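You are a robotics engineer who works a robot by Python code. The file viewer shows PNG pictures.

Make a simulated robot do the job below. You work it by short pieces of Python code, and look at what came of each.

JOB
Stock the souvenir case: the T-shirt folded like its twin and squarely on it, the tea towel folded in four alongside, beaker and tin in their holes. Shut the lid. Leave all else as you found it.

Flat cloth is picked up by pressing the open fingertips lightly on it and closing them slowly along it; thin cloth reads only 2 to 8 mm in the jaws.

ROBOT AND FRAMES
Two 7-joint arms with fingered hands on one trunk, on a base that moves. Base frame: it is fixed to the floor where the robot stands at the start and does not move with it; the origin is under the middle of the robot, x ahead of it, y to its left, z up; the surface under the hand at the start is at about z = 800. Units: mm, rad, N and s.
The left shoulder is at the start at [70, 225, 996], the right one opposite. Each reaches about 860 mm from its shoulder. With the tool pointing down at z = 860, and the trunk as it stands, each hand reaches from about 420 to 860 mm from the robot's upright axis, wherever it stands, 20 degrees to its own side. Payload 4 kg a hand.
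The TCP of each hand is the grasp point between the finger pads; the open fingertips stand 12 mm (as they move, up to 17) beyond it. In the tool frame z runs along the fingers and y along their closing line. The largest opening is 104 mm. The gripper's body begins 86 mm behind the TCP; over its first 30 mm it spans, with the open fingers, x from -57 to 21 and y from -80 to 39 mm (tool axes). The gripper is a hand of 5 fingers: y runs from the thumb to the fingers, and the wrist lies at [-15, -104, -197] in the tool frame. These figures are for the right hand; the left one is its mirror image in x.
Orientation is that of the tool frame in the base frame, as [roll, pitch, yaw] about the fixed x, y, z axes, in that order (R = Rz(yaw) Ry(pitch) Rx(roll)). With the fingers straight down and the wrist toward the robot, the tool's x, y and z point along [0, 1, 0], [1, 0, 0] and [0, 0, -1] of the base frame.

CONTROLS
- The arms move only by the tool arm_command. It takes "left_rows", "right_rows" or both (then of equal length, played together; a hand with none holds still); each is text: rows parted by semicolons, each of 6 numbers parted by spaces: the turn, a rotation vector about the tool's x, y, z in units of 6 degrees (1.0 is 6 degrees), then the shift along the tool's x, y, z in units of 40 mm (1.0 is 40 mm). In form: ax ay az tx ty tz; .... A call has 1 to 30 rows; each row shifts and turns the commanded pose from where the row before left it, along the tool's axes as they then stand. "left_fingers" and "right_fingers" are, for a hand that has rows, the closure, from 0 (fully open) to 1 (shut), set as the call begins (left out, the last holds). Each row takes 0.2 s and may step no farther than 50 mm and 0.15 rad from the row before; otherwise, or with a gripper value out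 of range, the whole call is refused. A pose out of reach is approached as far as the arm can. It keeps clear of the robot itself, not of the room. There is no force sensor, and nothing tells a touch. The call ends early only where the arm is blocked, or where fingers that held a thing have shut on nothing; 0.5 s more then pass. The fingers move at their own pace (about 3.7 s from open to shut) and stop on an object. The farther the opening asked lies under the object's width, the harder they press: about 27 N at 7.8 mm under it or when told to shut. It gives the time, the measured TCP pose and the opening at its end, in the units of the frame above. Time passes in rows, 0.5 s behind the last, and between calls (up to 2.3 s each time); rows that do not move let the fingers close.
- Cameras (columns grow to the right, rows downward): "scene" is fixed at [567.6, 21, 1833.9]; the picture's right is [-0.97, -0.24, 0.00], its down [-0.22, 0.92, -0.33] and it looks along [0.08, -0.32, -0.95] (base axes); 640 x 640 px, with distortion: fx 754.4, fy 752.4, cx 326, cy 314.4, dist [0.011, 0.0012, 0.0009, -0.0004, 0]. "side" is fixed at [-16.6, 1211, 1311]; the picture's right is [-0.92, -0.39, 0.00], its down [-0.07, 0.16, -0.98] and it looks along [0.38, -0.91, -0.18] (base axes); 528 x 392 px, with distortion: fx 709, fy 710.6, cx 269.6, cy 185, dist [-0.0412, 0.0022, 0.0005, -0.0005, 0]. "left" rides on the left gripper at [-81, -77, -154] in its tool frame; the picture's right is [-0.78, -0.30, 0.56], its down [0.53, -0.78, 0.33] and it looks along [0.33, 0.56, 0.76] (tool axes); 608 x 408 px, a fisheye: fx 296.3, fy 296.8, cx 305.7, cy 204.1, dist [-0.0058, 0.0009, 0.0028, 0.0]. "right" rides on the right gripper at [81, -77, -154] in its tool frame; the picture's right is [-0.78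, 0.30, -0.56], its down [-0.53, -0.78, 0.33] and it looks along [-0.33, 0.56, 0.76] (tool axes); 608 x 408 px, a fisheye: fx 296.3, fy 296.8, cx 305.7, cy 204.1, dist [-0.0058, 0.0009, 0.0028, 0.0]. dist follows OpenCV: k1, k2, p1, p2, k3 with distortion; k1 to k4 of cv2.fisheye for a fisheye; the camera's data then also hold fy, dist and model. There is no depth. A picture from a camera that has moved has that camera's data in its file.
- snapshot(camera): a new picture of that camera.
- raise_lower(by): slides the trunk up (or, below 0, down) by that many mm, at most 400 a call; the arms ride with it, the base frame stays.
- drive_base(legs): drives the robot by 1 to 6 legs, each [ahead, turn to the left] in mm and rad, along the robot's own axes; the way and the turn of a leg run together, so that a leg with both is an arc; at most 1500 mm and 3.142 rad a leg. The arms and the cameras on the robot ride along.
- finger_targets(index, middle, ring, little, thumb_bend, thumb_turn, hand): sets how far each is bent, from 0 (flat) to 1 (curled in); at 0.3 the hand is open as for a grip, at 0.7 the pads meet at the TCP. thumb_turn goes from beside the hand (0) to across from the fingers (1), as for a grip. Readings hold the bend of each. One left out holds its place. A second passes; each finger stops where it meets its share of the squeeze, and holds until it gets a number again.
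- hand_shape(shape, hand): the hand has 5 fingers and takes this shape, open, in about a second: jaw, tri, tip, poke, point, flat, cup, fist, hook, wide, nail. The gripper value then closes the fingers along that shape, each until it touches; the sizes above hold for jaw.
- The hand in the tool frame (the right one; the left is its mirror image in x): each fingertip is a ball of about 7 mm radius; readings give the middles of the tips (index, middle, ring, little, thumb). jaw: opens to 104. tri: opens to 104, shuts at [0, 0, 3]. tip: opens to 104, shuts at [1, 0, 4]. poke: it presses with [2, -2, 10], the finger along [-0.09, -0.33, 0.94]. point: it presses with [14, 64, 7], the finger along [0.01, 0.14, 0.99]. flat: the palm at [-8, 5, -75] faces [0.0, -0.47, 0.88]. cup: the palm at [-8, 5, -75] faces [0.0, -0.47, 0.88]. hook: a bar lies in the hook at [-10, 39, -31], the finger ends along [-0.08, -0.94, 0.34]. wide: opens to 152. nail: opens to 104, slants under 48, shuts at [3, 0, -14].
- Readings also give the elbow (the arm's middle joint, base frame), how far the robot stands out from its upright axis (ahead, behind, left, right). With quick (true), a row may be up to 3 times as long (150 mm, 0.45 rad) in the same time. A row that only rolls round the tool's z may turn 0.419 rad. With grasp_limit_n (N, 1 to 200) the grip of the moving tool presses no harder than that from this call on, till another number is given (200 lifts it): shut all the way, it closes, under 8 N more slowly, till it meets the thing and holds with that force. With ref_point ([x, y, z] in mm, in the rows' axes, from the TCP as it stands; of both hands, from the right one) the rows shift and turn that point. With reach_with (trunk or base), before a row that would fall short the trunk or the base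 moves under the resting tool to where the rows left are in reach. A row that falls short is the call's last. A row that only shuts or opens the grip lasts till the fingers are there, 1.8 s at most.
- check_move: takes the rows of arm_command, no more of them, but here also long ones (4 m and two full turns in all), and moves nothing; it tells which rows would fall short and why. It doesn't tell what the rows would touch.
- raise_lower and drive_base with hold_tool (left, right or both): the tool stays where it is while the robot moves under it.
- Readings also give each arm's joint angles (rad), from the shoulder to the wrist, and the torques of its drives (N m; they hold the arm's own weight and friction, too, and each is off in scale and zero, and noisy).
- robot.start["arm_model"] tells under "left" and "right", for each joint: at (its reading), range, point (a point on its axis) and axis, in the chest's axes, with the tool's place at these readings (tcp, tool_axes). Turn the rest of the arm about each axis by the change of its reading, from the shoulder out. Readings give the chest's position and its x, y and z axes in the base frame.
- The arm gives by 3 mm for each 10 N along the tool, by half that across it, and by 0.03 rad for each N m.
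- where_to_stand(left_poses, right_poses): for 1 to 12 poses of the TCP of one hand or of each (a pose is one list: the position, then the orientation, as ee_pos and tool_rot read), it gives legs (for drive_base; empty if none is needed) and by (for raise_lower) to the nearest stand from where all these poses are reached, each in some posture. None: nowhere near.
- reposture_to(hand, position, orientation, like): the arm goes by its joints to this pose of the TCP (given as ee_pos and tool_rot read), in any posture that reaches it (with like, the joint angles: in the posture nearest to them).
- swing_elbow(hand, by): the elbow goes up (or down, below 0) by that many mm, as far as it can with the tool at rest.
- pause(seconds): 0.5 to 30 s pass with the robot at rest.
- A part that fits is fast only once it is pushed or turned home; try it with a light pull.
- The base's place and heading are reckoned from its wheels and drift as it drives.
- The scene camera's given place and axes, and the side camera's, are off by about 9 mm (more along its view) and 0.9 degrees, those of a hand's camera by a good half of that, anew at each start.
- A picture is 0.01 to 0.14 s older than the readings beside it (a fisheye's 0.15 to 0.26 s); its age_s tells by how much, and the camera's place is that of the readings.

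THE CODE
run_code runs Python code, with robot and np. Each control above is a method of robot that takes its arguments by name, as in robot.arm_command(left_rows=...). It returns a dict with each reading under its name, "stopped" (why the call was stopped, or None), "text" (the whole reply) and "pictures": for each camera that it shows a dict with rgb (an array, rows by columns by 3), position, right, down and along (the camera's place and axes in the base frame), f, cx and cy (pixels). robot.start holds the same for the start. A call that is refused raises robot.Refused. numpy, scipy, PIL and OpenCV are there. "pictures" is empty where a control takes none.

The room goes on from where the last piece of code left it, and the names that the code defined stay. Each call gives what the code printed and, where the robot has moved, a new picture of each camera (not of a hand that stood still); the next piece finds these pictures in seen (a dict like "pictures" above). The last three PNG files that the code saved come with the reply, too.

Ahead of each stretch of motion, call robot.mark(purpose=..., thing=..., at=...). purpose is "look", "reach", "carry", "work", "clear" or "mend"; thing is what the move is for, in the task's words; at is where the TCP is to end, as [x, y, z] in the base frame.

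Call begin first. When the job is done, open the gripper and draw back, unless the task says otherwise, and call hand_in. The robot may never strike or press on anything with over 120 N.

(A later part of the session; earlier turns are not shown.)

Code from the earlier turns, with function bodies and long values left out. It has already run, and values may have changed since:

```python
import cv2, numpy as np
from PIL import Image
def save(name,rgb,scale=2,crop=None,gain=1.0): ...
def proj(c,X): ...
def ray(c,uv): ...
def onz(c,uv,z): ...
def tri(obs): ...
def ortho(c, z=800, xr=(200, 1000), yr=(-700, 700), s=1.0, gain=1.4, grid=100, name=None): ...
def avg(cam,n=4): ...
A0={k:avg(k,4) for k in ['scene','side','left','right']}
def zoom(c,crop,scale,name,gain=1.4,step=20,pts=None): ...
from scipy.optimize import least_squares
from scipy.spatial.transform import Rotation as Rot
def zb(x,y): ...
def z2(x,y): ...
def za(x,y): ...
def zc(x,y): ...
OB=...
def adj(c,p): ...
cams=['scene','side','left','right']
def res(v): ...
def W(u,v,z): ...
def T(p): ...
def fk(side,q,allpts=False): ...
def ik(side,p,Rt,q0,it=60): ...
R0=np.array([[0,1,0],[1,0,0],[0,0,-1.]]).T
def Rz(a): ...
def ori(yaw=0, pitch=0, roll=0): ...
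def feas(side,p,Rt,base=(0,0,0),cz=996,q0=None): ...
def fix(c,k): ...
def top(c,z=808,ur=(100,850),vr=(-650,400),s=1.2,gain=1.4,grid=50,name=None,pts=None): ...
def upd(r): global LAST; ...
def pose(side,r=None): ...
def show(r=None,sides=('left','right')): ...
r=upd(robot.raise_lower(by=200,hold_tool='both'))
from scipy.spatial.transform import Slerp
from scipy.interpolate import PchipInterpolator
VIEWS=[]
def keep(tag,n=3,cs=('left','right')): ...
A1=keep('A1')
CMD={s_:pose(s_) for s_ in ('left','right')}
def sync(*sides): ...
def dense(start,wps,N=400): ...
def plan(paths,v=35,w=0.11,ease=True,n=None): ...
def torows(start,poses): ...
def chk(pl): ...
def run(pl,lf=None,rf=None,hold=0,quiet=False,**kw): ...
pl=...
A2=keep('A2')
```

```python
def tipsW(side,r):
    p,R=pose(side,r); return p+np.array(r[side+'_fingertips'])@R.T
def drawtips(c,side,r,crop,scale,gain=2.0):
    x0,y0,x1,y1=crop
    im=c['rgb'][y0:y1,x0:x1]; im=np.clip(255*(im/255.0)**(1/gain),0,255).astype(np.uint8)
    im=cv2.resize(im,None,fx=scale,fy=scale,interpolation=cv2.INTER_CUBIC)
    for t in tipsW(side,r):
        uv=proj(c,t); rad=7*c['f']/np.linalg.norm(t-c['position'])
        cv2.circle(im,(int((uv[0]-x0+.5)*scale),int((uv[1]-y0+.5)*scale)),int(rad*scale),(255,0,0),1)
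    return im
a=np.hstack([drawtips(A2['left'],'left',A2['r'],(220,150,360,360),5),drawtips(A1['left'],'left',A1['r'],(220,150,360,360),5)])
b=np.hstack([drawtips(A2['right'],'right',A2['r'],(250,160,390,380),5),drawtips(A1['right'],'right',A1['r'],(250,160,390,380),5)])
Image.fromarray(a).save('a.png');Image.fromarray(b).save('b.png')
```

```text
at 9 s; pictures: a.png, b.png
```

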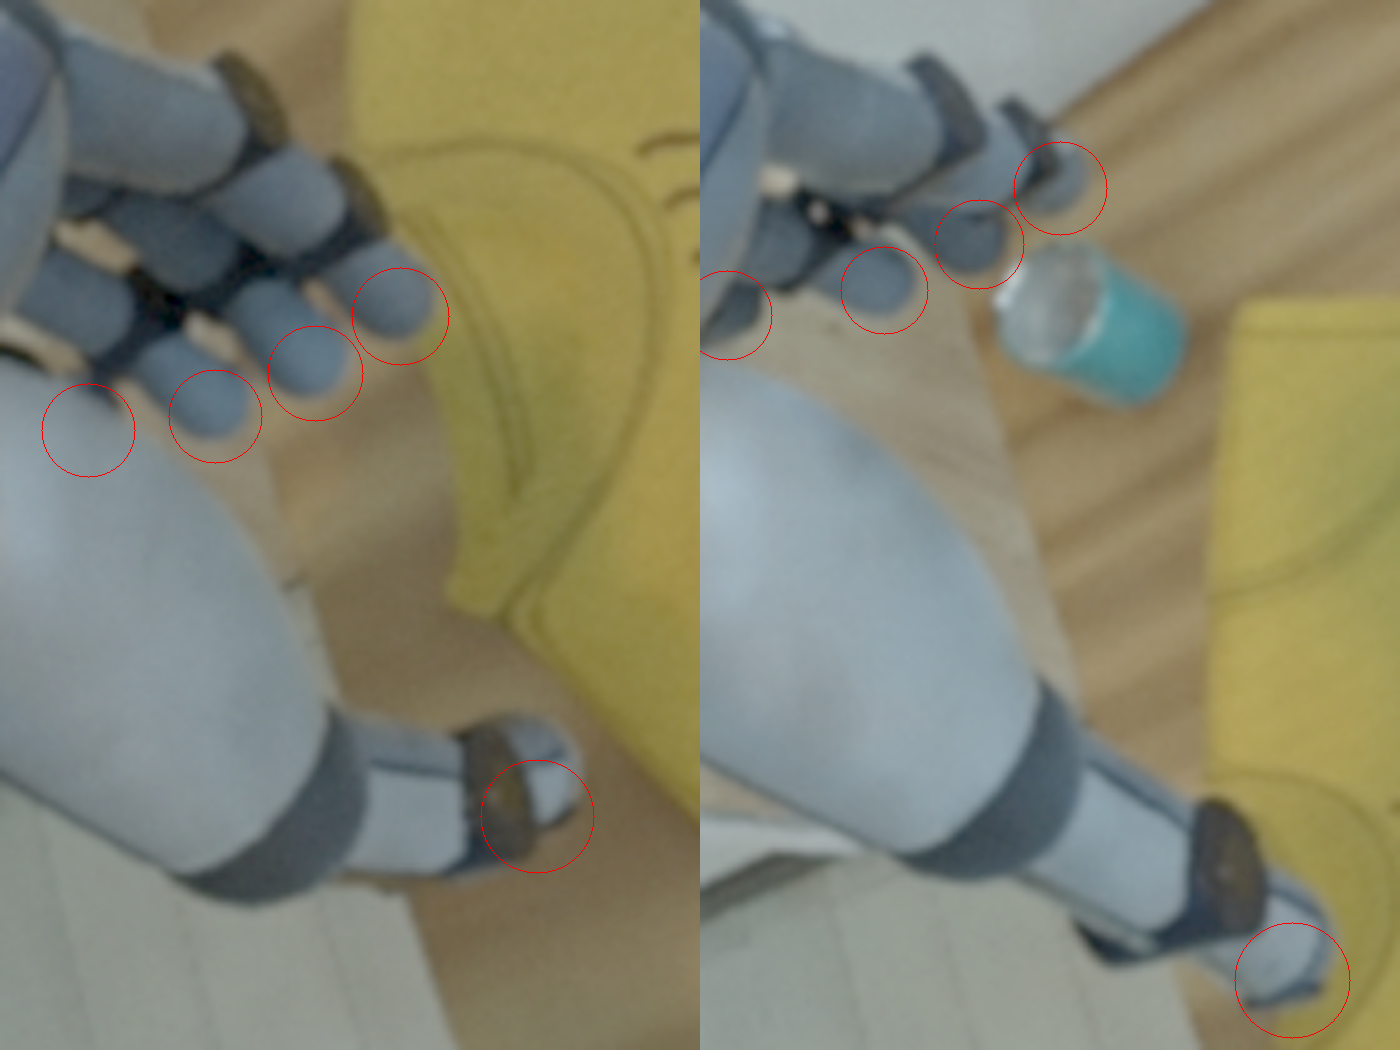

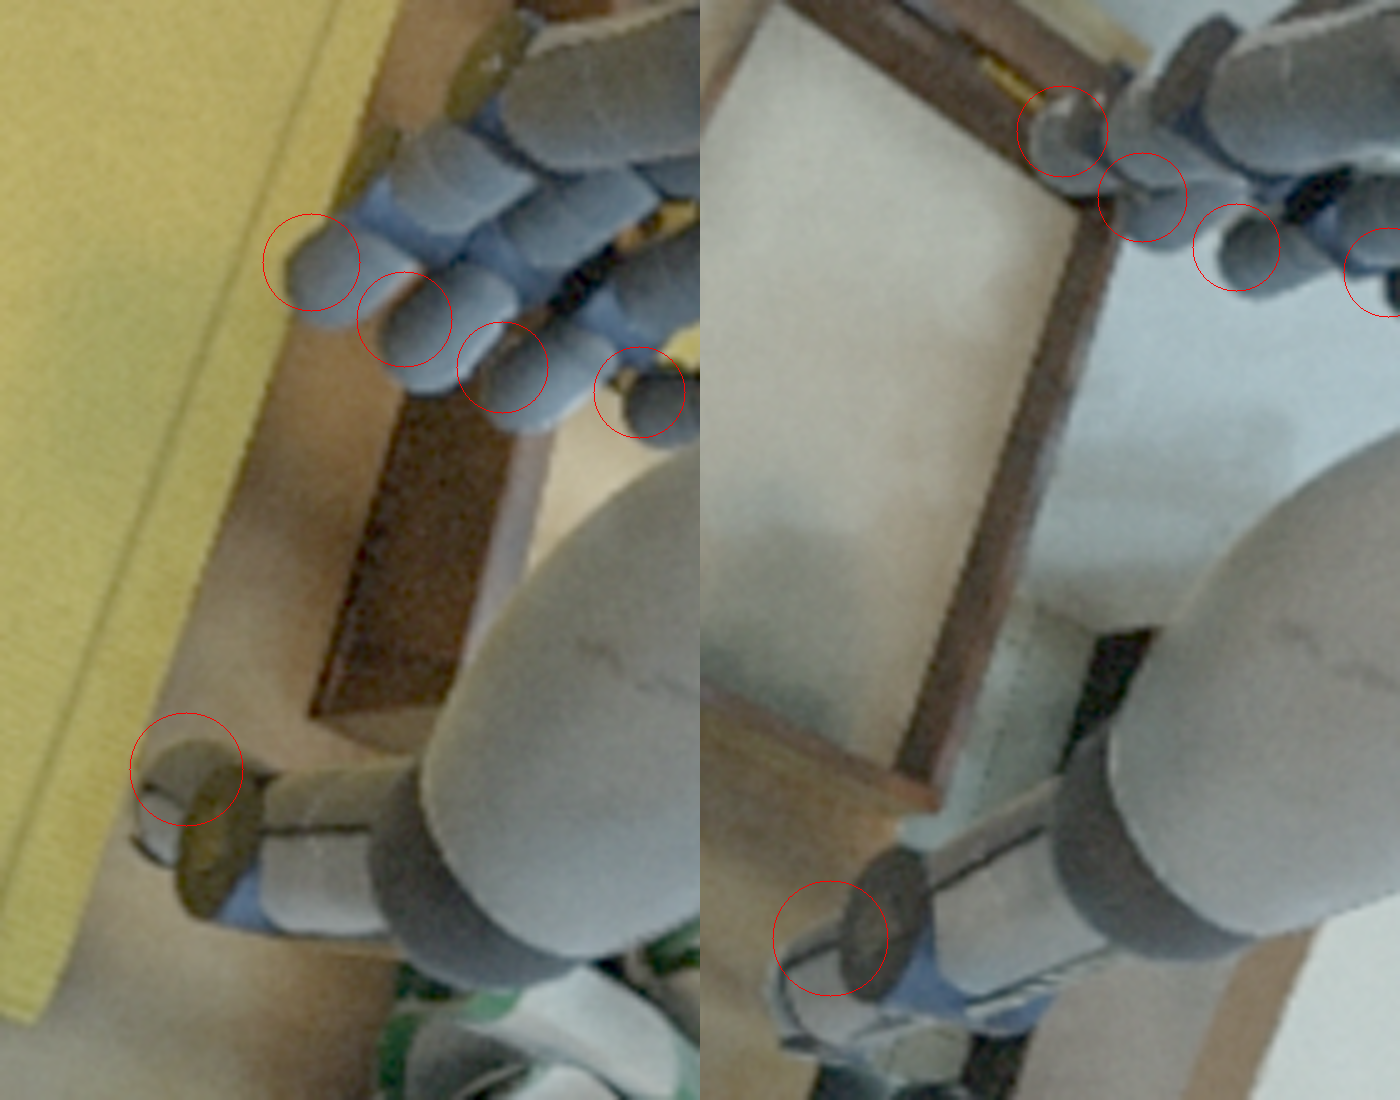

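```python
def o2p(c,xy,z,ut,vl,s): return tuple(proj(c,W(ut-xy[1]/s,vl-xy[0]/s,z)))
obs=[] # (name, key, cam, uv)
for n,d in OB.items():
    for k,uv in d.items(): obs.append((n,k,A0[k],uv,'A0'))
def addo(c,k,tag,z,ut,vl,s,d,cproj=None):
    for n,xy in d.items(): obs.append((n,k,c,o2p(cproj or c,xy,z,ut,vl,s),tag))
addo(A2['left'],'left','A',808,700,350,2,dict(sF=(464,448),sN=(467,597),rN=(370,577),rF=(370,468),aN=(473,808),aF=(467,231),sleeveN=(502,879),sleeveF=(498,151),tipN=(349,979),tipF=(347,54),colN=(146,617)))
addo(A2['right'],'right','A',808,700,300,2,dict(sF=(367,450),sN=(369,610),rN=(267,590),rF=(266,472),aN=(377,833),aF=(376,216),sleeveN=(408,908),sleeveF=(400,136),hemF=(843,218),hemN=(847,828),bFL=(912,673)))
addo(A1['left'],'left','A',808,850,400,1.5,dict(sF=(424,554),sN=(426,668),rN=(353,653),rF=(353,571),aN=(430,828),aF=(428,387),sleeveN=(453,882),sleeveF=(447,330),tipF=(329,254),hemF=(768,388),hemN=(770,825),colN=(180,684),hL=None) if False else dict(sF=(424,554),sN=(426,668),rN=(353,653),rF=(353,571),aN=(430,828),aF=(428,387),sleeveN=(453,882),sleeveF=(447,330),tipF=(329,254),hemF=(768,388),hemN=(770,825),colN=(180,684),bFL=(822,713)))
addo(A1['right'],'right','A',808,850,400,1.2,dict(sF=(337,454),sN=(337,548),rN=(278,536),rF=(276,468),aF=(338,317),sleeveF=(355,270),tipF=(257,208),hemF=(617,316),hemN=(621,677),hL=(760,126),round=(741,515),sqBL=(843,482),sqBR=(906,482),sqFR=(906,547),sqFL=(843,547),rackBR=(958,463),rackBL=(665,464),collarL=(750,216),collarR=(868,213),saucerT=(804,413)))
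addo(A0['side'],'side','A0',809,850,400,1.5,dict(sF=(429,563),sN=(428,679),rN=(354,664),rF=(355,579),sleeveN=(461,897),aF=(436,394),aN=(438,843)),cproj=fix(A0['side'],'side'))
obs.append(('bFL','side',A0['side'],zc(960,328),'A0'))
tipobs=[]
for k,A,x0,y0,L in [('left',A2,220,150,[(385,290),(300,350),(203,393),None,(524,772)]),('left',A1,220,150,[(338,168),(262,228),(168,272),None,(577,937)]),('right',A2,250,160,[(333,281),(428,346),(524,387),None,(192,802)]),('right',A1,250,160,[(375,150),(461,207),(562,254),None,(130,980)])]:
    for t,xy in zip(tipsW(k,A['r']),L):
        if xy: tipobs.append((k,A[k],t,(xy[0]/5+x0-.5,xy[1]/5+y0-.5)))
def hadj(c,p):
    c=dict(c); M=np.array([c['right'],c['down'],c['along']]).T
    c['position']=c['position']+M@p[:3]; M=M@Rot.from_rotvec(p[3:6]).as_matrix()
    c['right'],c['down'],c['along']=M.T; return c
def drift(c,d):
    c=dict(c); R=Rot.from_euler('z',d[2]).as_matrix(); c['position']=R@c['position']+np.array([d[0],d[1],0])
    for k in ['right','down','along']: c[k]=R@c[k]
    return c
names=sorted(set(o[0] for o in obs))
X0=np.array([tri([(o[2],o[3]) for o in obs if o[0]==n])[0] for n in names])
flat=['hemN','sleeveF','sleeveN','sF','sN','rN','rF','aN','aF','tipF','tipN','colN']
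def res(v):
    out=[]; p={k:v[6*i:6*i+6] for i,k in enumerate(cams)}; dr=v[24:27]; X=dict(zip(names,v[27:].reshape(-1,3))); cache={}
    for n,k,c,uv,tag in obs:
        if id(c) not in cache:
            cc=adj(c,p[k]) if k in('scene','side') else hadj(c,p[k])
            if tag=='A0' and k in('left','right'): cc=drift(cc,dr)
            cache[id(c)]=cc
        out+=list((proj(cache[id(c)],X[n])-uv)/0.7)
    for k,c,t,uv in tipobs: out+=list((proj(hadj(c,p[k]),t)-uv)/1.5)
    for i,k in enumerate(cams):
        s=1 if i<2 else 0.6
        out+=list(v[6*i:6*i+3]/(7*s))+list(v[6*i+3:6*i+6]/(0.01*s))
    out+=list(dr/np.array([2,2,0.005]))
    for a,b in [('cFL','cBL'),('cFL','cBR'),('cFL','cFR'),('hL','hR'),('round','rackBR'),('round','rackBL')]+[('hemF',f) for f in flat]: out.append((X[a][2]-X[b][2])/1.0)
    return np.array(out)
s=least_squares(res,np.r_[np.zeros(27),X0.ravel()],loss='soft_l1',x_scale=np.r_[np.tile([1,1,1,.002,.002,.002],4),1,1,.002,np.ones(X0.size)])
for i,k in enumerate(cams): print(k,s.x[6*i:6*i+3].round(1),np.degrees(s.x[6*i+3:6*i+6]).round(2))
print(s.x[24:27],np.sqrt(np.mean(s.fun**2)))
PT=dict(zip(names,s.x[27:].reshape(-1,3)))
for n in names: print(n,T(PT[n]).round(1))
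ADJ={k:s.x[6*i:6*i+6] for i,k in enumerate(cams)}
def fix(c,k): return adj(c,ADJ[k]) if k in ('scene','side') else hadj(c,ADJ[k])
```

```text
scene [  5.   -0.5 -12.1] [-0.36 -0.12  0.78]
side [ 0.1 -1.1 -2. ] [ 0.04 -0.11 -0.01]
left [ 1.6  2.8 -9.4] [ 0.09  0.23 -0.28]
right [-2.8 -2.5  8.1] [-0.26  0.2  -0.07]
[-1.11498926e+00  8.59970076e-01 -8.42999059e-05] 0.8647542706905196
aF [586.8 109.8 806.8]
aN [288.8 108.1 807. ]
bFL [ 367.4 -155.8  804. ]
cBL [ 703.2 -156.5  848.3]
cBR [ 704.  -609.2  847.8]
cFL [ 367.8 -156.9  848. ]
cFR [ 368.6 -612.5  848. ]
colN [386.3 275.9 806.8]
collarL [ 658.1 -231.6  820.2]
collarR [ 658.  -323.2  824.1]
hL [ 706.4 -243.2  850.5]
hR [ 706.8 -521.3  850.7]
hemF [ 588.3 -119.4  806.8]
hemN [ 290.9 -121.1  807. ]
knob [ 792.9 -380.9 1205.4]
lidTL [ 762.5 -153.2 1190.3]
lidTR [ 769.6 -610.  1183. ]
rF [463.7 161.2 806.7]
rN [407.4 161.2 806.4]
rackBL [ 453.3 -167.3  835.7]
rackBR [ 454.7 -393.3  835.5]
round [ 414.6 -224.9  835.6]
sF [474.6 112.6 806.6]
sN [397.4 111.5 806.5]
saucerT [ 499.  -274.6  828.8]
sleeveF [625.8  95.7 807.5]
sleeveN [252.4  93.1 807. ]
sqBL [ 439.9 -304.7  834.1]
sqBR [ 440.4 -354.4  834.8]
sqFL [ 389.7 -304.7  834.1]
sqFR [ 390.1 -355.6  834.3]
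tblBR [ 836.8 -616.4  803.9]
tin [768.9 -57.6 863.2]
tipF [675.4 174.4 807.1]
tipN [201.  171.6 806.8]
at 9 s; pictures: none, as the robot has not moved
```

```python
pl=plan({'left':[(W(356.5,225,830),ori(0)),(W(356.5,225,814),ori(0))],'right':[(W(356.5,-89,830),ori(0)),(W(356.5,-89,814),ori(0))]},v=18)
run(pl,lf=0.5,rf=0.5)
```

```text
t 10.5 stopped None base [-120.8, -10.8, 0.192] chest [-118.6, -11.0, 1196.3]
left uvz [357.  225.6 814.5] yaw/pitch/roll [-0.1  0.  -0.1] w 51.2 q [1.368, 0.969, -1.983, 2.098, 0.426, -1.035, 1.585]
    tips [[-6.2, 32.7, 4.0], [11.1, 33.0, 3.9], [27.5, 34.4, -0.1], [42.1, 35.8, -11.6], [-0.3, -34.5, 3.1]] tq [12.27, 1.46, 5.16, 1.52, -0.71, -0.04, 0.13]
right uvz [357.9 -88.5 815.2] yaw/pitch/roll [-0.1  0.2 -0.1] w 51.5 q [1.539, 0.538, -2.18, 2.042, 0.515, -1.18, 1.944]
    tips [[5.9, 32.7, 4.8], [-11.1, 32.4, 3.8], [-27.0, 33.7, 0.0], [-42.5, 36.1, -13.0], [0.9, -33.4, 3.3]] tq [13.83, 0.43, 5.53, 1.27, -0.71, -0.19, -0.02]
   err left [0.5 0.6 0.5] [-0.11 -0.04 -0.12]
   err right [1.4 0.5 1.2] [-0.08 -0.22 -0.12]
["left joints allow a turn about the tool's z of: [0.873, -1.92]", "right joints allow a turn about the tool's z of: [1.571, -1.047]"]
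at 11 s; pictures: scene, right, left, side
```

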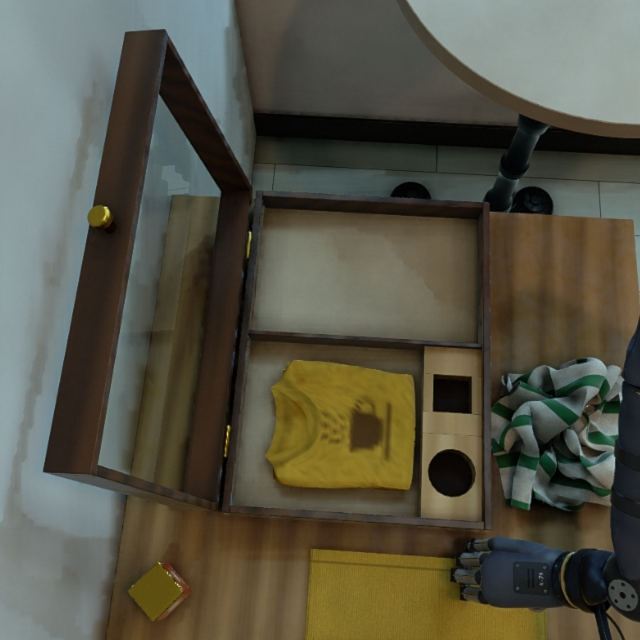

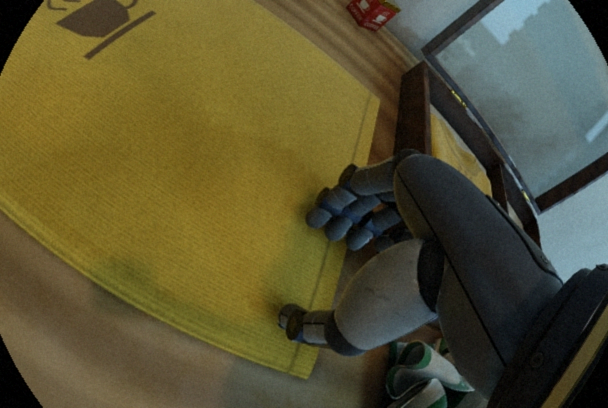

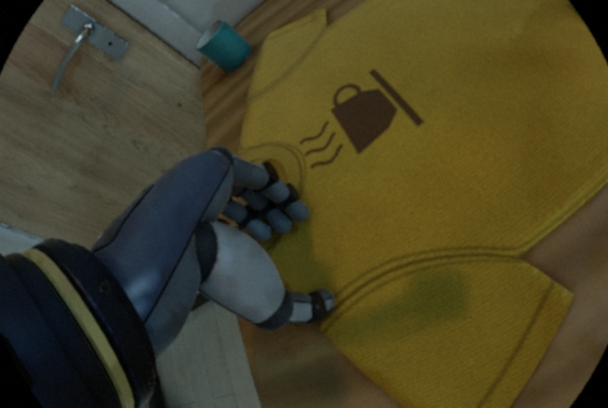

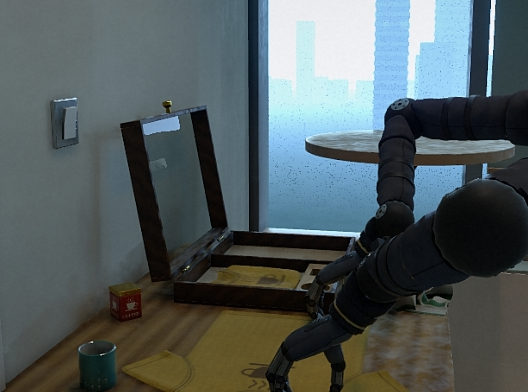

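```python
A3=keep('A3')
def planefit(c1,c2,ur,vr,zs=np.arange(798,812,1.)):
    out=[]
    for z in zs:
        a,b=[cv2.cvtColor(top(c,z,ur,vr,2,grid=0),cv2.COLOR_RGB2GRAY).astype(np.float32) for c in (c1,c2)]
        a,b=[cv2.GaussianBlur(x,(0,0),2)-cv2.GaussianBlur(x,(0,0),12) for x in (a,b)]
        out.append(round(float(np.corrcoef(a.ravel(),b.ravel())[0,1]),3))
    return dict(zip(zs,out))
print(planefit(fix(A3['left'],'left'),fix(A2['left'],'left'),(380,500),(95,215)))
print(planefit(fix(A3['left'],'left'),fix(A2['right'],'right'),(380,500),(95,215)))
print(planefit(fix(A3['right'],'right'),fix(A2['left'],'left'),(390,480),(95,160)))
top(fix(A3['left'],'left'),806,(200,550),(50,350),3,grid=20,name='a.png',pts=[T(t) for t in tipsW('left',LAST)])
top(fix(A3['right'],'right'),806,(250,600),(-170,170),3,grid=20,name='b.png',pts=[T(t) for t in tipsW('right',LAST)])
```

```text
{np.float64(798.0): 0.975, np.float64(799.0): 0.977, np.float64(800.0): 0.971, np.float64(801.0): 0.957, np.float64(802.0): 0.934, np.float64(803.0): 0.904, np.float64(804.0): 0.867, np.float64(805.0): 0.825, np.float64(806.0): 0.779, np.float64(807.0): 0.729, np.float64(808.0): 0.677, np.float64(809.0): 0.626, np.float64(810.0): 0.575, np.float64(811.0): 0.525}
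{np.float64(798.0): 0.105, np.float64(799.0): 0.217, np.float64(800.0): 0.341, np.float64(801.0): 0.464, np.float64(802.0): 0.573, np.float64(803.0): 0.655, np.float64(804.0): 0.697, np.float64(805.0): 0.69, np.float64(806.0): 0.636, np.float64(807.0): 0.54, np.float64(808.0): 0.414, np.float64(809.0): 0.273, np.float64(810.0): 0.135, np.float64(811.0): 0.011}
{np.float64(798.0): -0.097, np.float64(799.0): -0.011, np.float64(800.0): 0.122, np.float64(801.0): 0.287, np.float64(802.0): 0.453, np.float64(803.0): 0.574, np.float64(804.0): 0.61, np.float64(805.0): 0.551, np.float64(806.0): 0.413, np.float64(807.0): 0.234, np.float64(808.0): 0.061, np.float64(809.0): -0.076, np.float64(810.0): -0.161, np.float64(811.0): -0.19}
at 11 s; pictures: a.png, b.png
```

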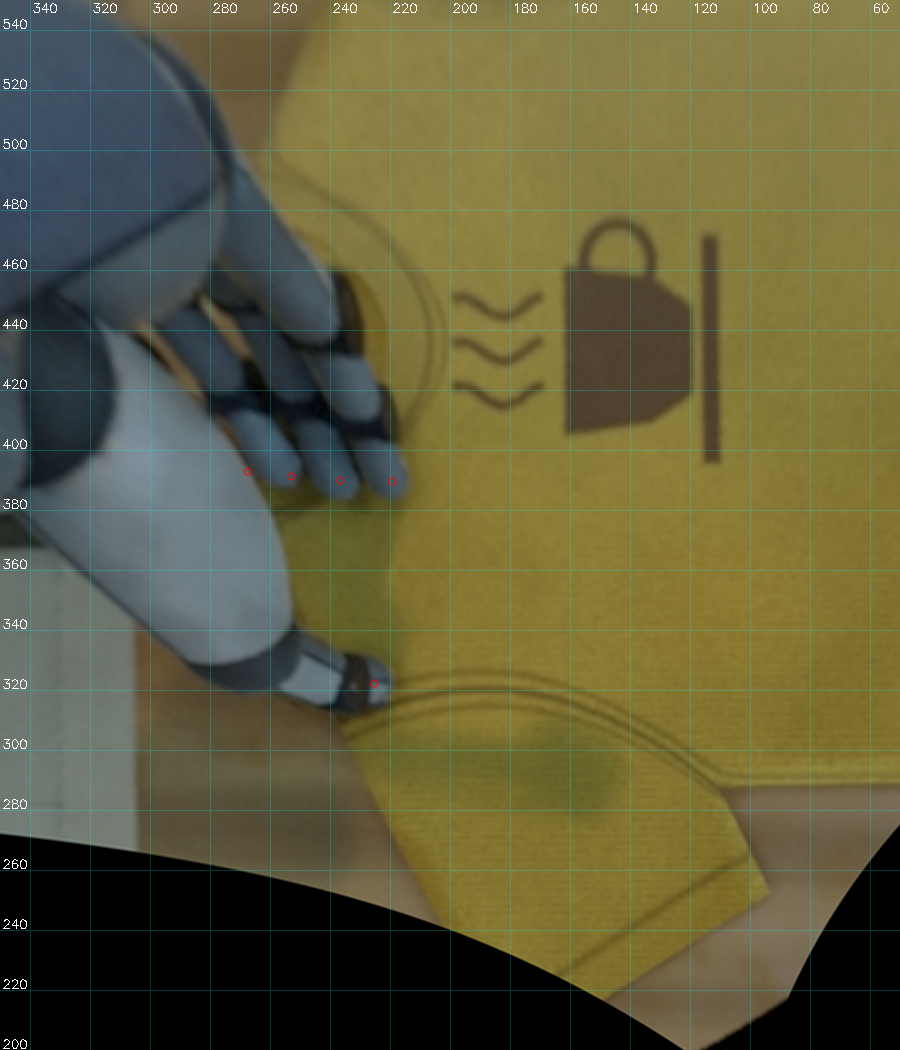

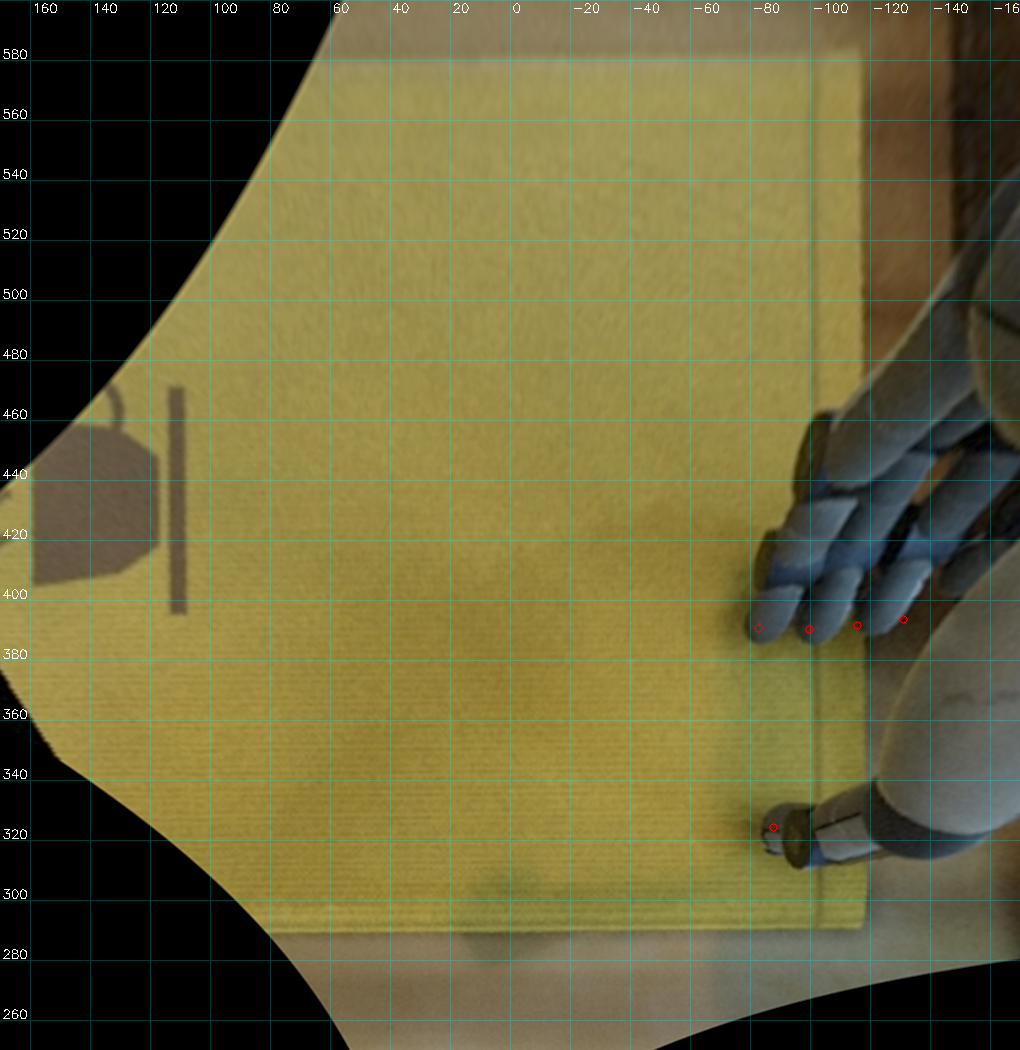

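```python
pl=plan({'left':[(W(356,225,809),ori(0))],'right':[(W(355.5,-89,808.5),ori(0))]},v=4)
run(pl)
```

```text
t 11.4 stopped None base [-120.8, -10.8, 0.192] chest [-119.8, -11.7, 1196.5]
left uvz [356.9 225.  813. ] yaw/pitch/roll [-0.2  0.4 -0.1] w 51.5 q [1.358, 0.967, -1.981, 2.093, 0.412, -1.033, 1.592]
    tips [[-6.2, 32.7, 4.0], [11.1, 33.0, 3.9], [27.5, 34.4, -0.1], [42.1, 35.8, -11.6], [-0.3, -34.5, 3.1]] tq [10.21, 1.92, 3.51, 1.44, -0.11, -0.01, 0.13]
right uvz [357.3 -88.5 813.1] yaw/pitch/roll [-0.1  0.2 -0.1] w 52.0 q [1.531, 0.536, -2.178, 2.035, 0.511, -1.178, 1.944]
    tips [[5.9, 32.7, 4.8], [-11.1, 32.4, 3.8], [-27.0, 33.7, 0.0], [-42.5, 36.1, -13.0], [0.9, -33.4, 3.3]] tq [10.92, -1.13, 3.66, 1.32, 0.11, 0.29, -0.1]
   err left [0.9 0.  4. ] [-0.04 -0.39 -0.17]
   err right [1.8 0.5 4.6] [-0.08 -0.22 -0.12]
["left joints allow a turn about the tool's z of: [0.873, -1.92]", "right joints allow a turn about the tool's z of: [1.745, -1.047]"]
at 11 s; pictures: scene, side
```

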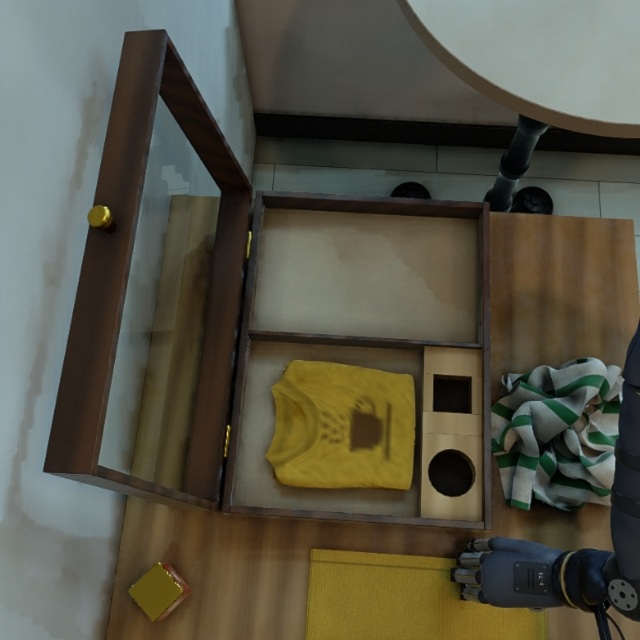

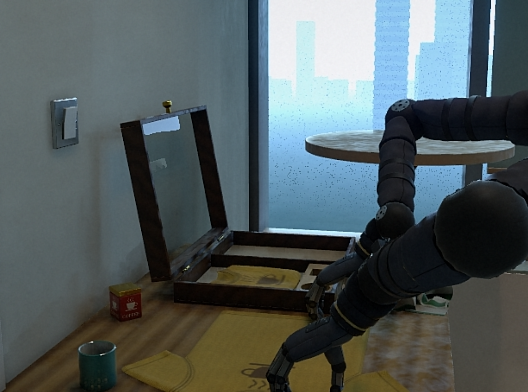

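```python
pl=plan({'left':[(W(356,225,810),ori(0))],'right':[(W(355.5,-89,809.5),ori(0))]},n=2)
run(pl,lf=1,rf=1,hold=9)
def look(cs=('left','right'),n=2):
    global CUR
    CUR={k:fix(avg(k,n),k) for k in cs}; return CUR
def big(k,crop=None,scale=2,name=None,gain=1.5): save(name or k+'.png',CUR[k]['rgb'],scale,crop,gain)
look(); big('left'); big('right')
```

```text
t 16.5 stopped None base [-120.8, -10.8, 0.192] chest [-120.1, -11.8, 1196.3]
left uvz [356.5 225.  814.4] yaw/pitch/roll [-0.2  0.3 -0.2] w 0.0 q [1.361, 0.969, -1.981, 2.094, 0.419, -1.03, 1.587]
    tips [[-6.2, 3.6, 4.9], [12.0, 4.5, 4.6], [27.1, 0.8, 1.1], [42.1, 0.6, -12.5], [-0.9, -11.1, 3.7]] tq [10.33, 1.64, 3.16, 0.32, -0.32, -0.22, 0.05]
right uvz [355.7 -87.6 813.9] yaw/pitch/roll [-0.   0.1  0.1] w 0.0 q [1.531, 0.536, -2.176, 2.039, 0.515, -1.178, 1.943]
    tips [[5.9, 3.8, 5.3], [-12.4, 4.3, 3.6], [-26.9, -1.4, 1.1], [-43.1, 1.8, -12.5], [-0.5, -12.4, 3.3]] tq [12.25, 0.3, 4.31, 0.54, -0.29, -0.33, -0.14]
   err left [0.5 0.  4.4] [-0.17 -0.36 -0.17]
   err right [0.2 1.4 4.4] [ 0.13 -0.07 -0.  ]
["left joints allow a turn about the tool's z of: [0.873, -1.92]", "right joints allow a turn about the tool's z of: [1.745, -1.047]"]
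at 17 s; pictures: scene, right, left, side, left.png, right.png
```

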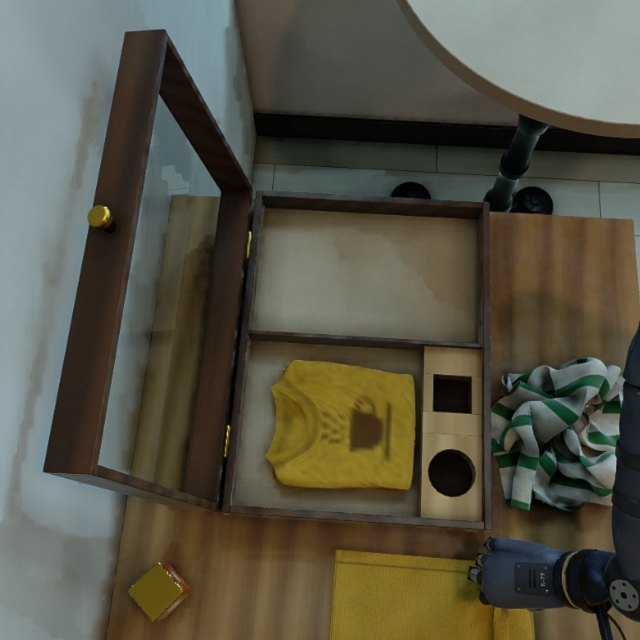

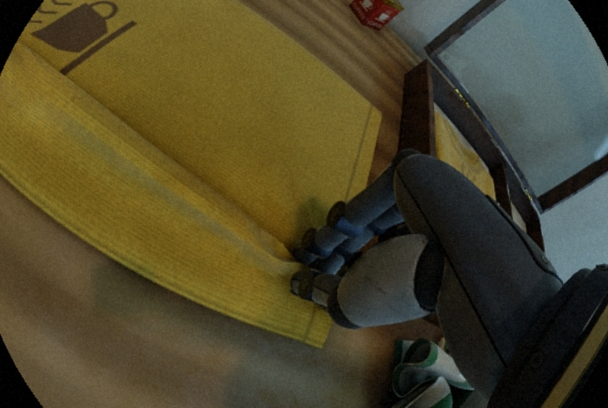

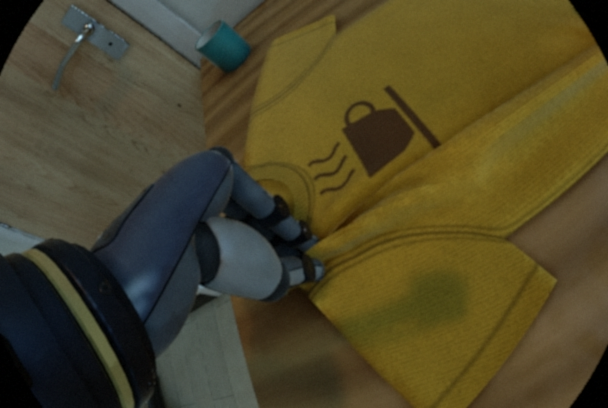

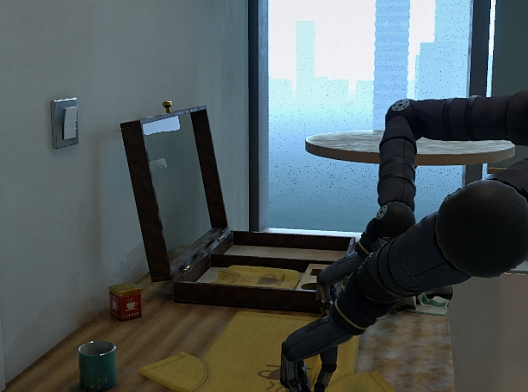

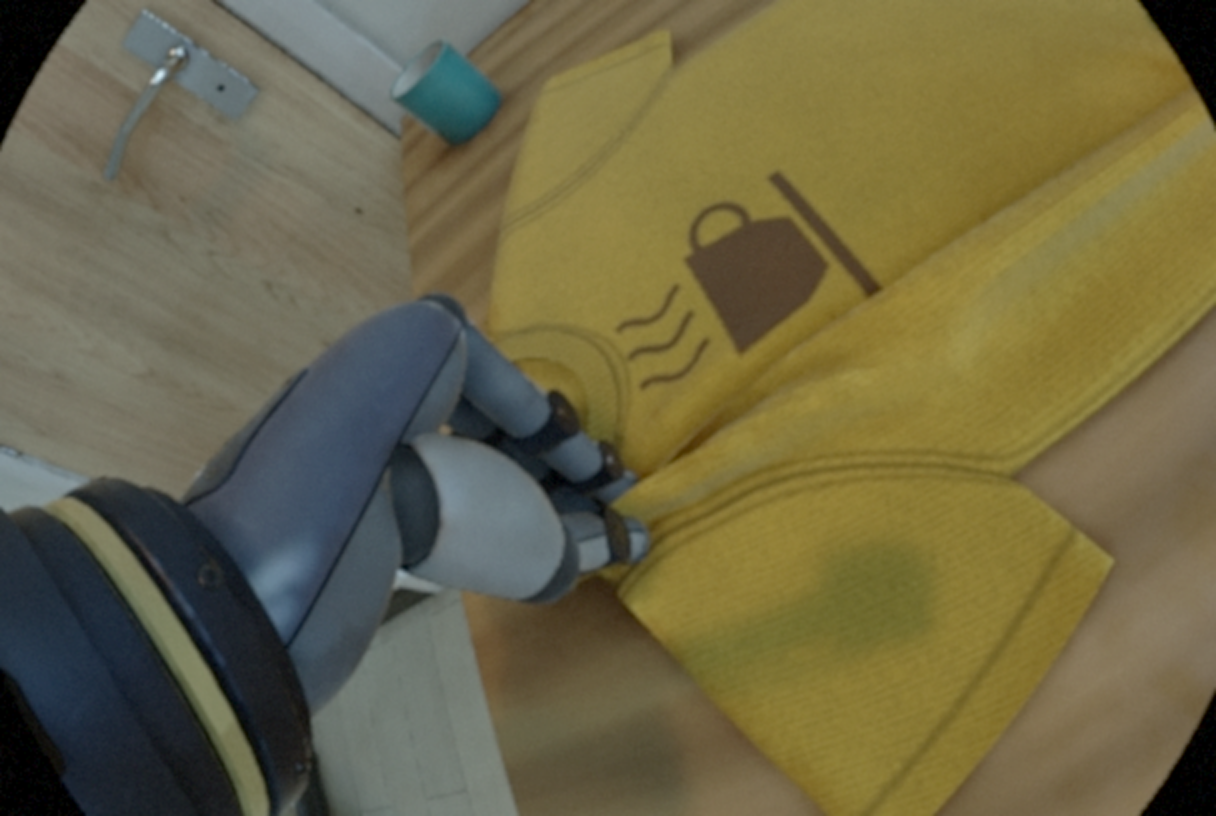

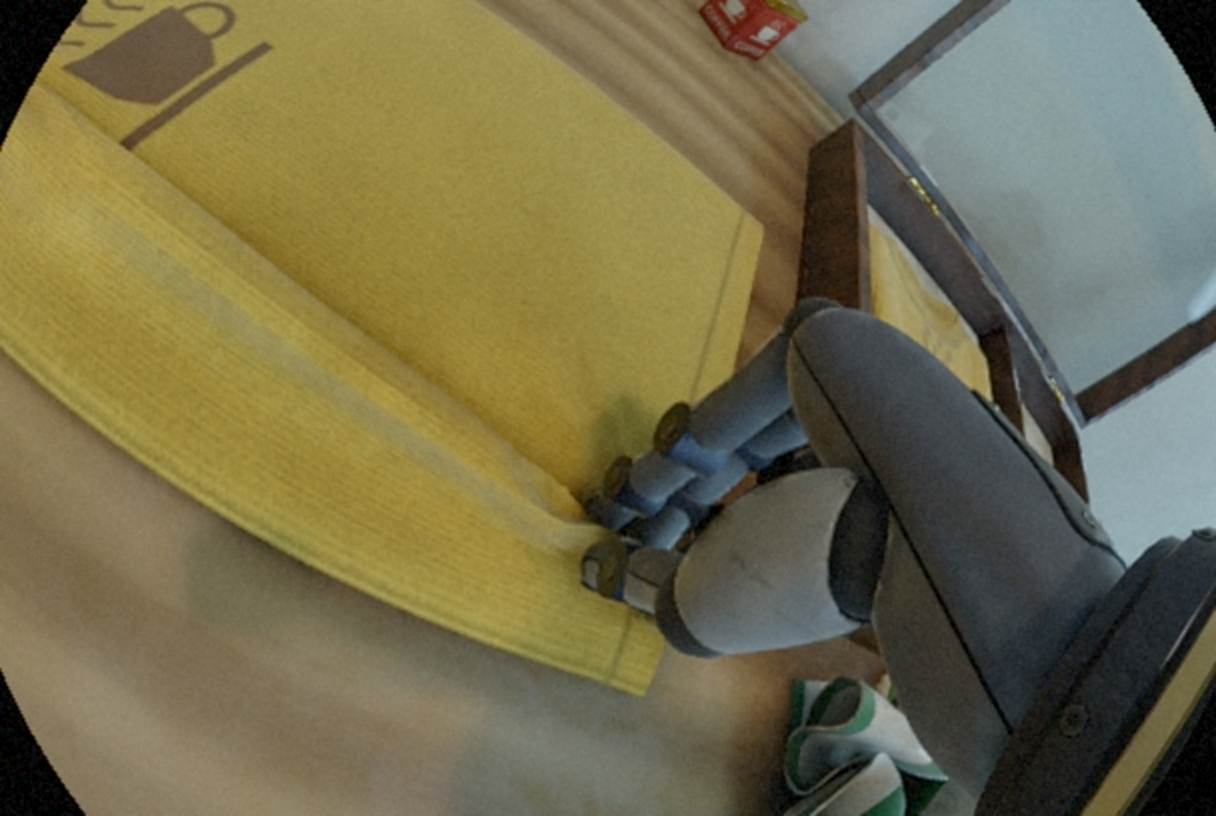

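```python
top(CUR['left'],803,(200,700),(0,350),2.2,grid=20,name='a.png',pts=[T(t) for t in tipsW('left',LAST)])
top(CUR['right'],803,(250,620),(-170,170),3,grid=20,name='b.png',pts=[T(t) for t in tipsW('right',LAST)])
zoom(CUR['right'],(250,200,380,330),8,'c.png',gain=1.8)
```

```text
at 17 s; pictures: a.png, b.png, c.png
```

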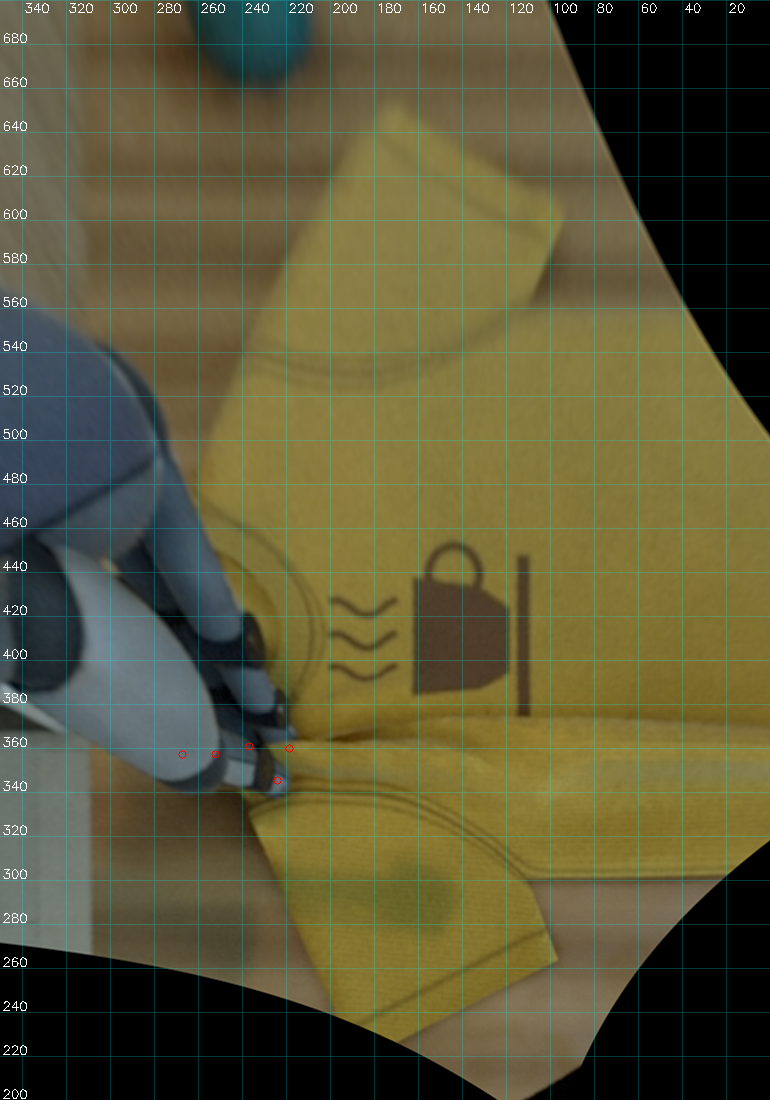

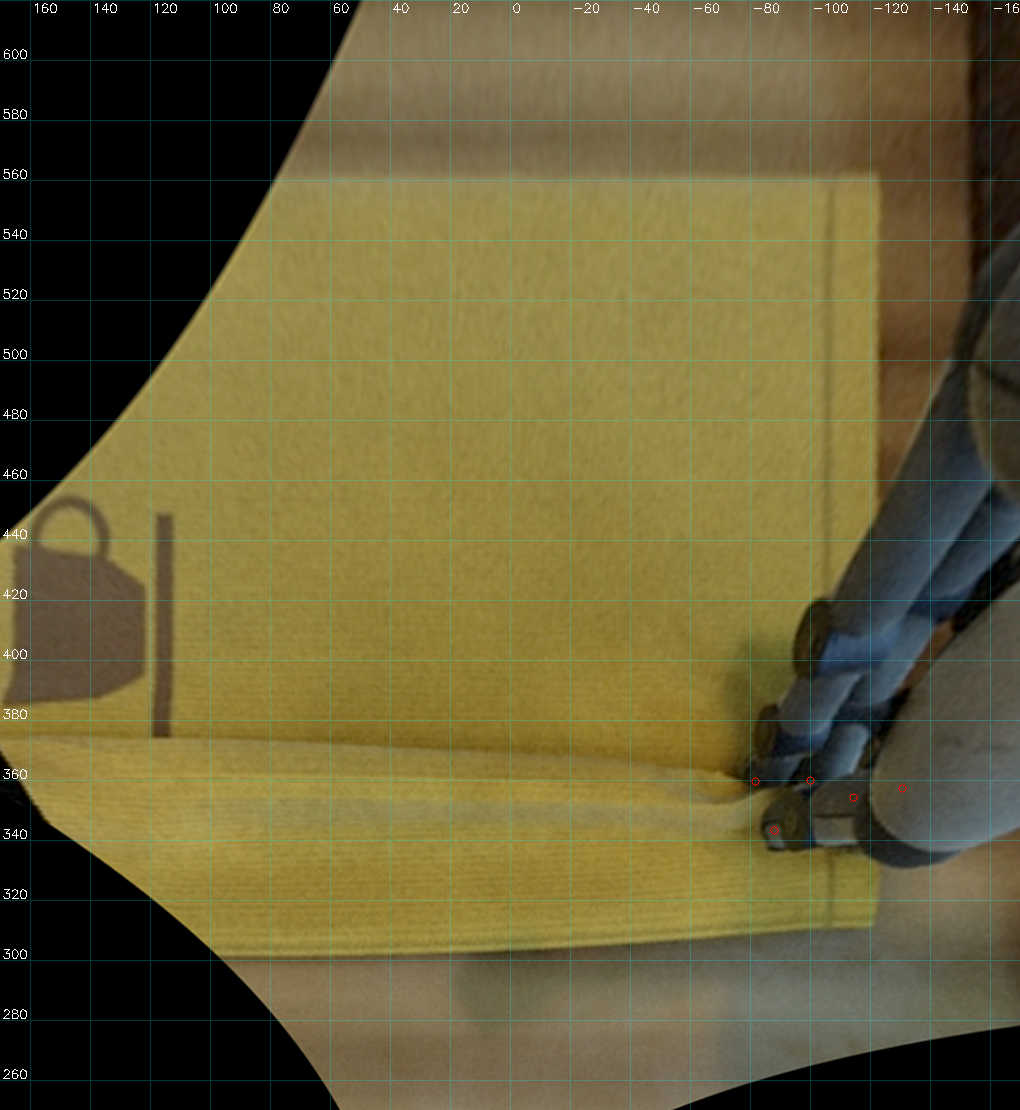

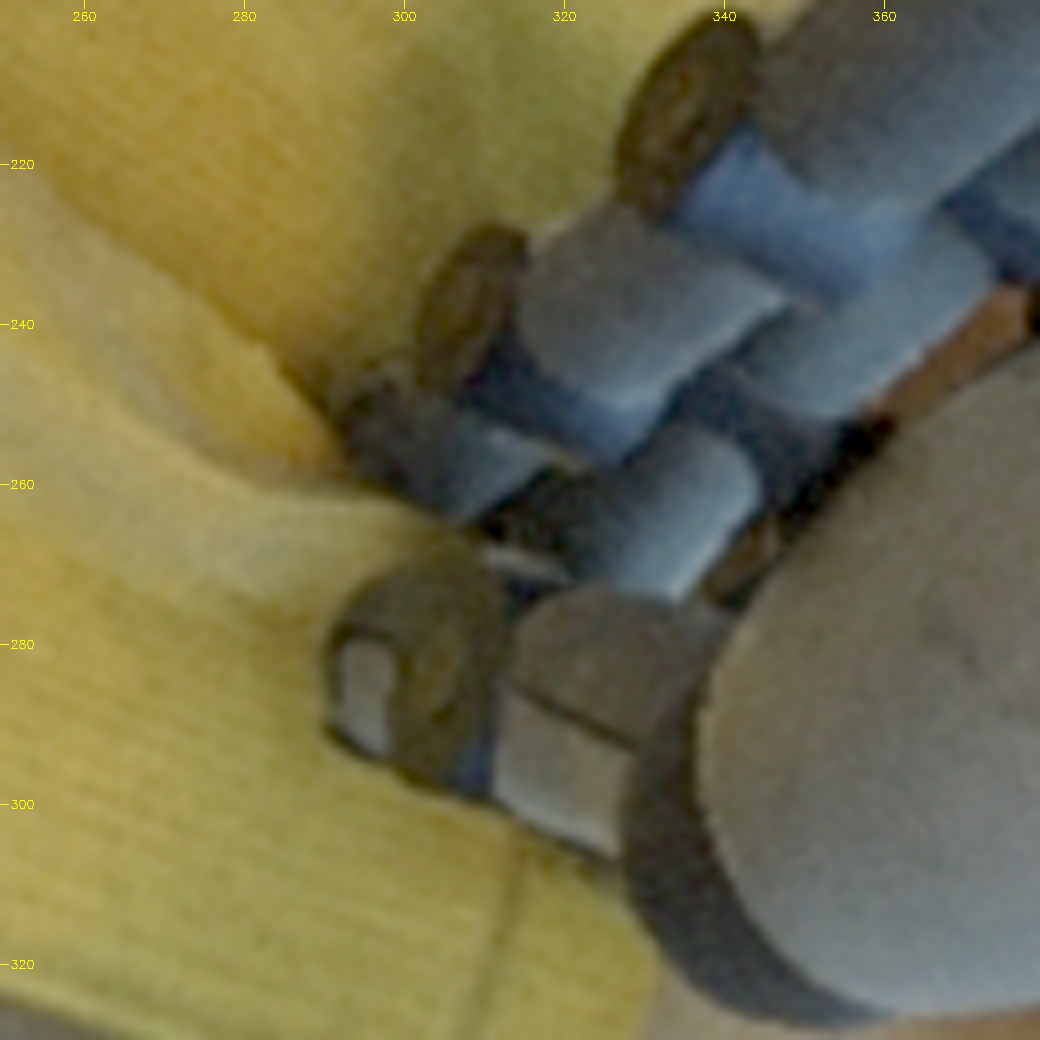

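```python
robot.mark(purpose='work',thing='T-shirt, near side folded under',at=list(W(320,225,825)))
pl=plan({'left':[(W(359,225.5,835),ori(0)),(W(385,226.5,880),ori(0))],'right':[(W(359,-89.5,835),ori(0)),(W(385,-90.5,880),ori(0))]},v=15)
run(pl)
look(('left','right','side')); big('left'); big('right'); big('side',(100,180,460,392),3.5)
```

```text
t 18.6 stopped None base [-120.8, -10.9, 0.192] chest [-118.5, -11.4, 1196.0]
left uvz [386.  227.3 881.3] yaw/pitch/roll [-0.2  0.  -0.1] w 0.0 q [1.529, 0.99, -1.927, 2.107, 0.663, -1.063, 1.436]
    tips [[-6.2, 3.6, 4.9], [12.0, 4.5, 4.6], [27.1, 0.8, 1.1], [42.1, 0.6, -12.5], [-0.9, -11.1, 3.7]] tq [12.73, 0.17, 5.77, 0.94, -0.78, -0.15, 0.09]
right uvz [385.9 -89.9 881.4] yaw/pitch/roll [-0.1  0.   0. ] w 0.0 q [1.695, 0.576, -2.114, 2.054, 0.721, -1.155, 1.806]
    tips [[5.9, 3.8, 5.3], [-12.4, 4.3, 3.6], [-26.9, -1.4, 1.1], [-43.1, 1.8, -12.5], [-0.5, -12.4, 3.3]] tq [15.04, 0.12, 5.72, 0.15, -0.72, -0.36, -0.1]
   err left [1.  0.8 1.3] [-0.11 -0.05 -0.18]
   err right [0.9 0.6 1.4] [ 0.   -0.02 -0.12]
["left joints allow a turn about the tool's z of: [0.698, -1.92]", "right joints allow a turn about the tool's z of: [1.745, -0.873]"]
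at 19 s; pictures: scene, right, left, side, left.png, right.png, side.png
```

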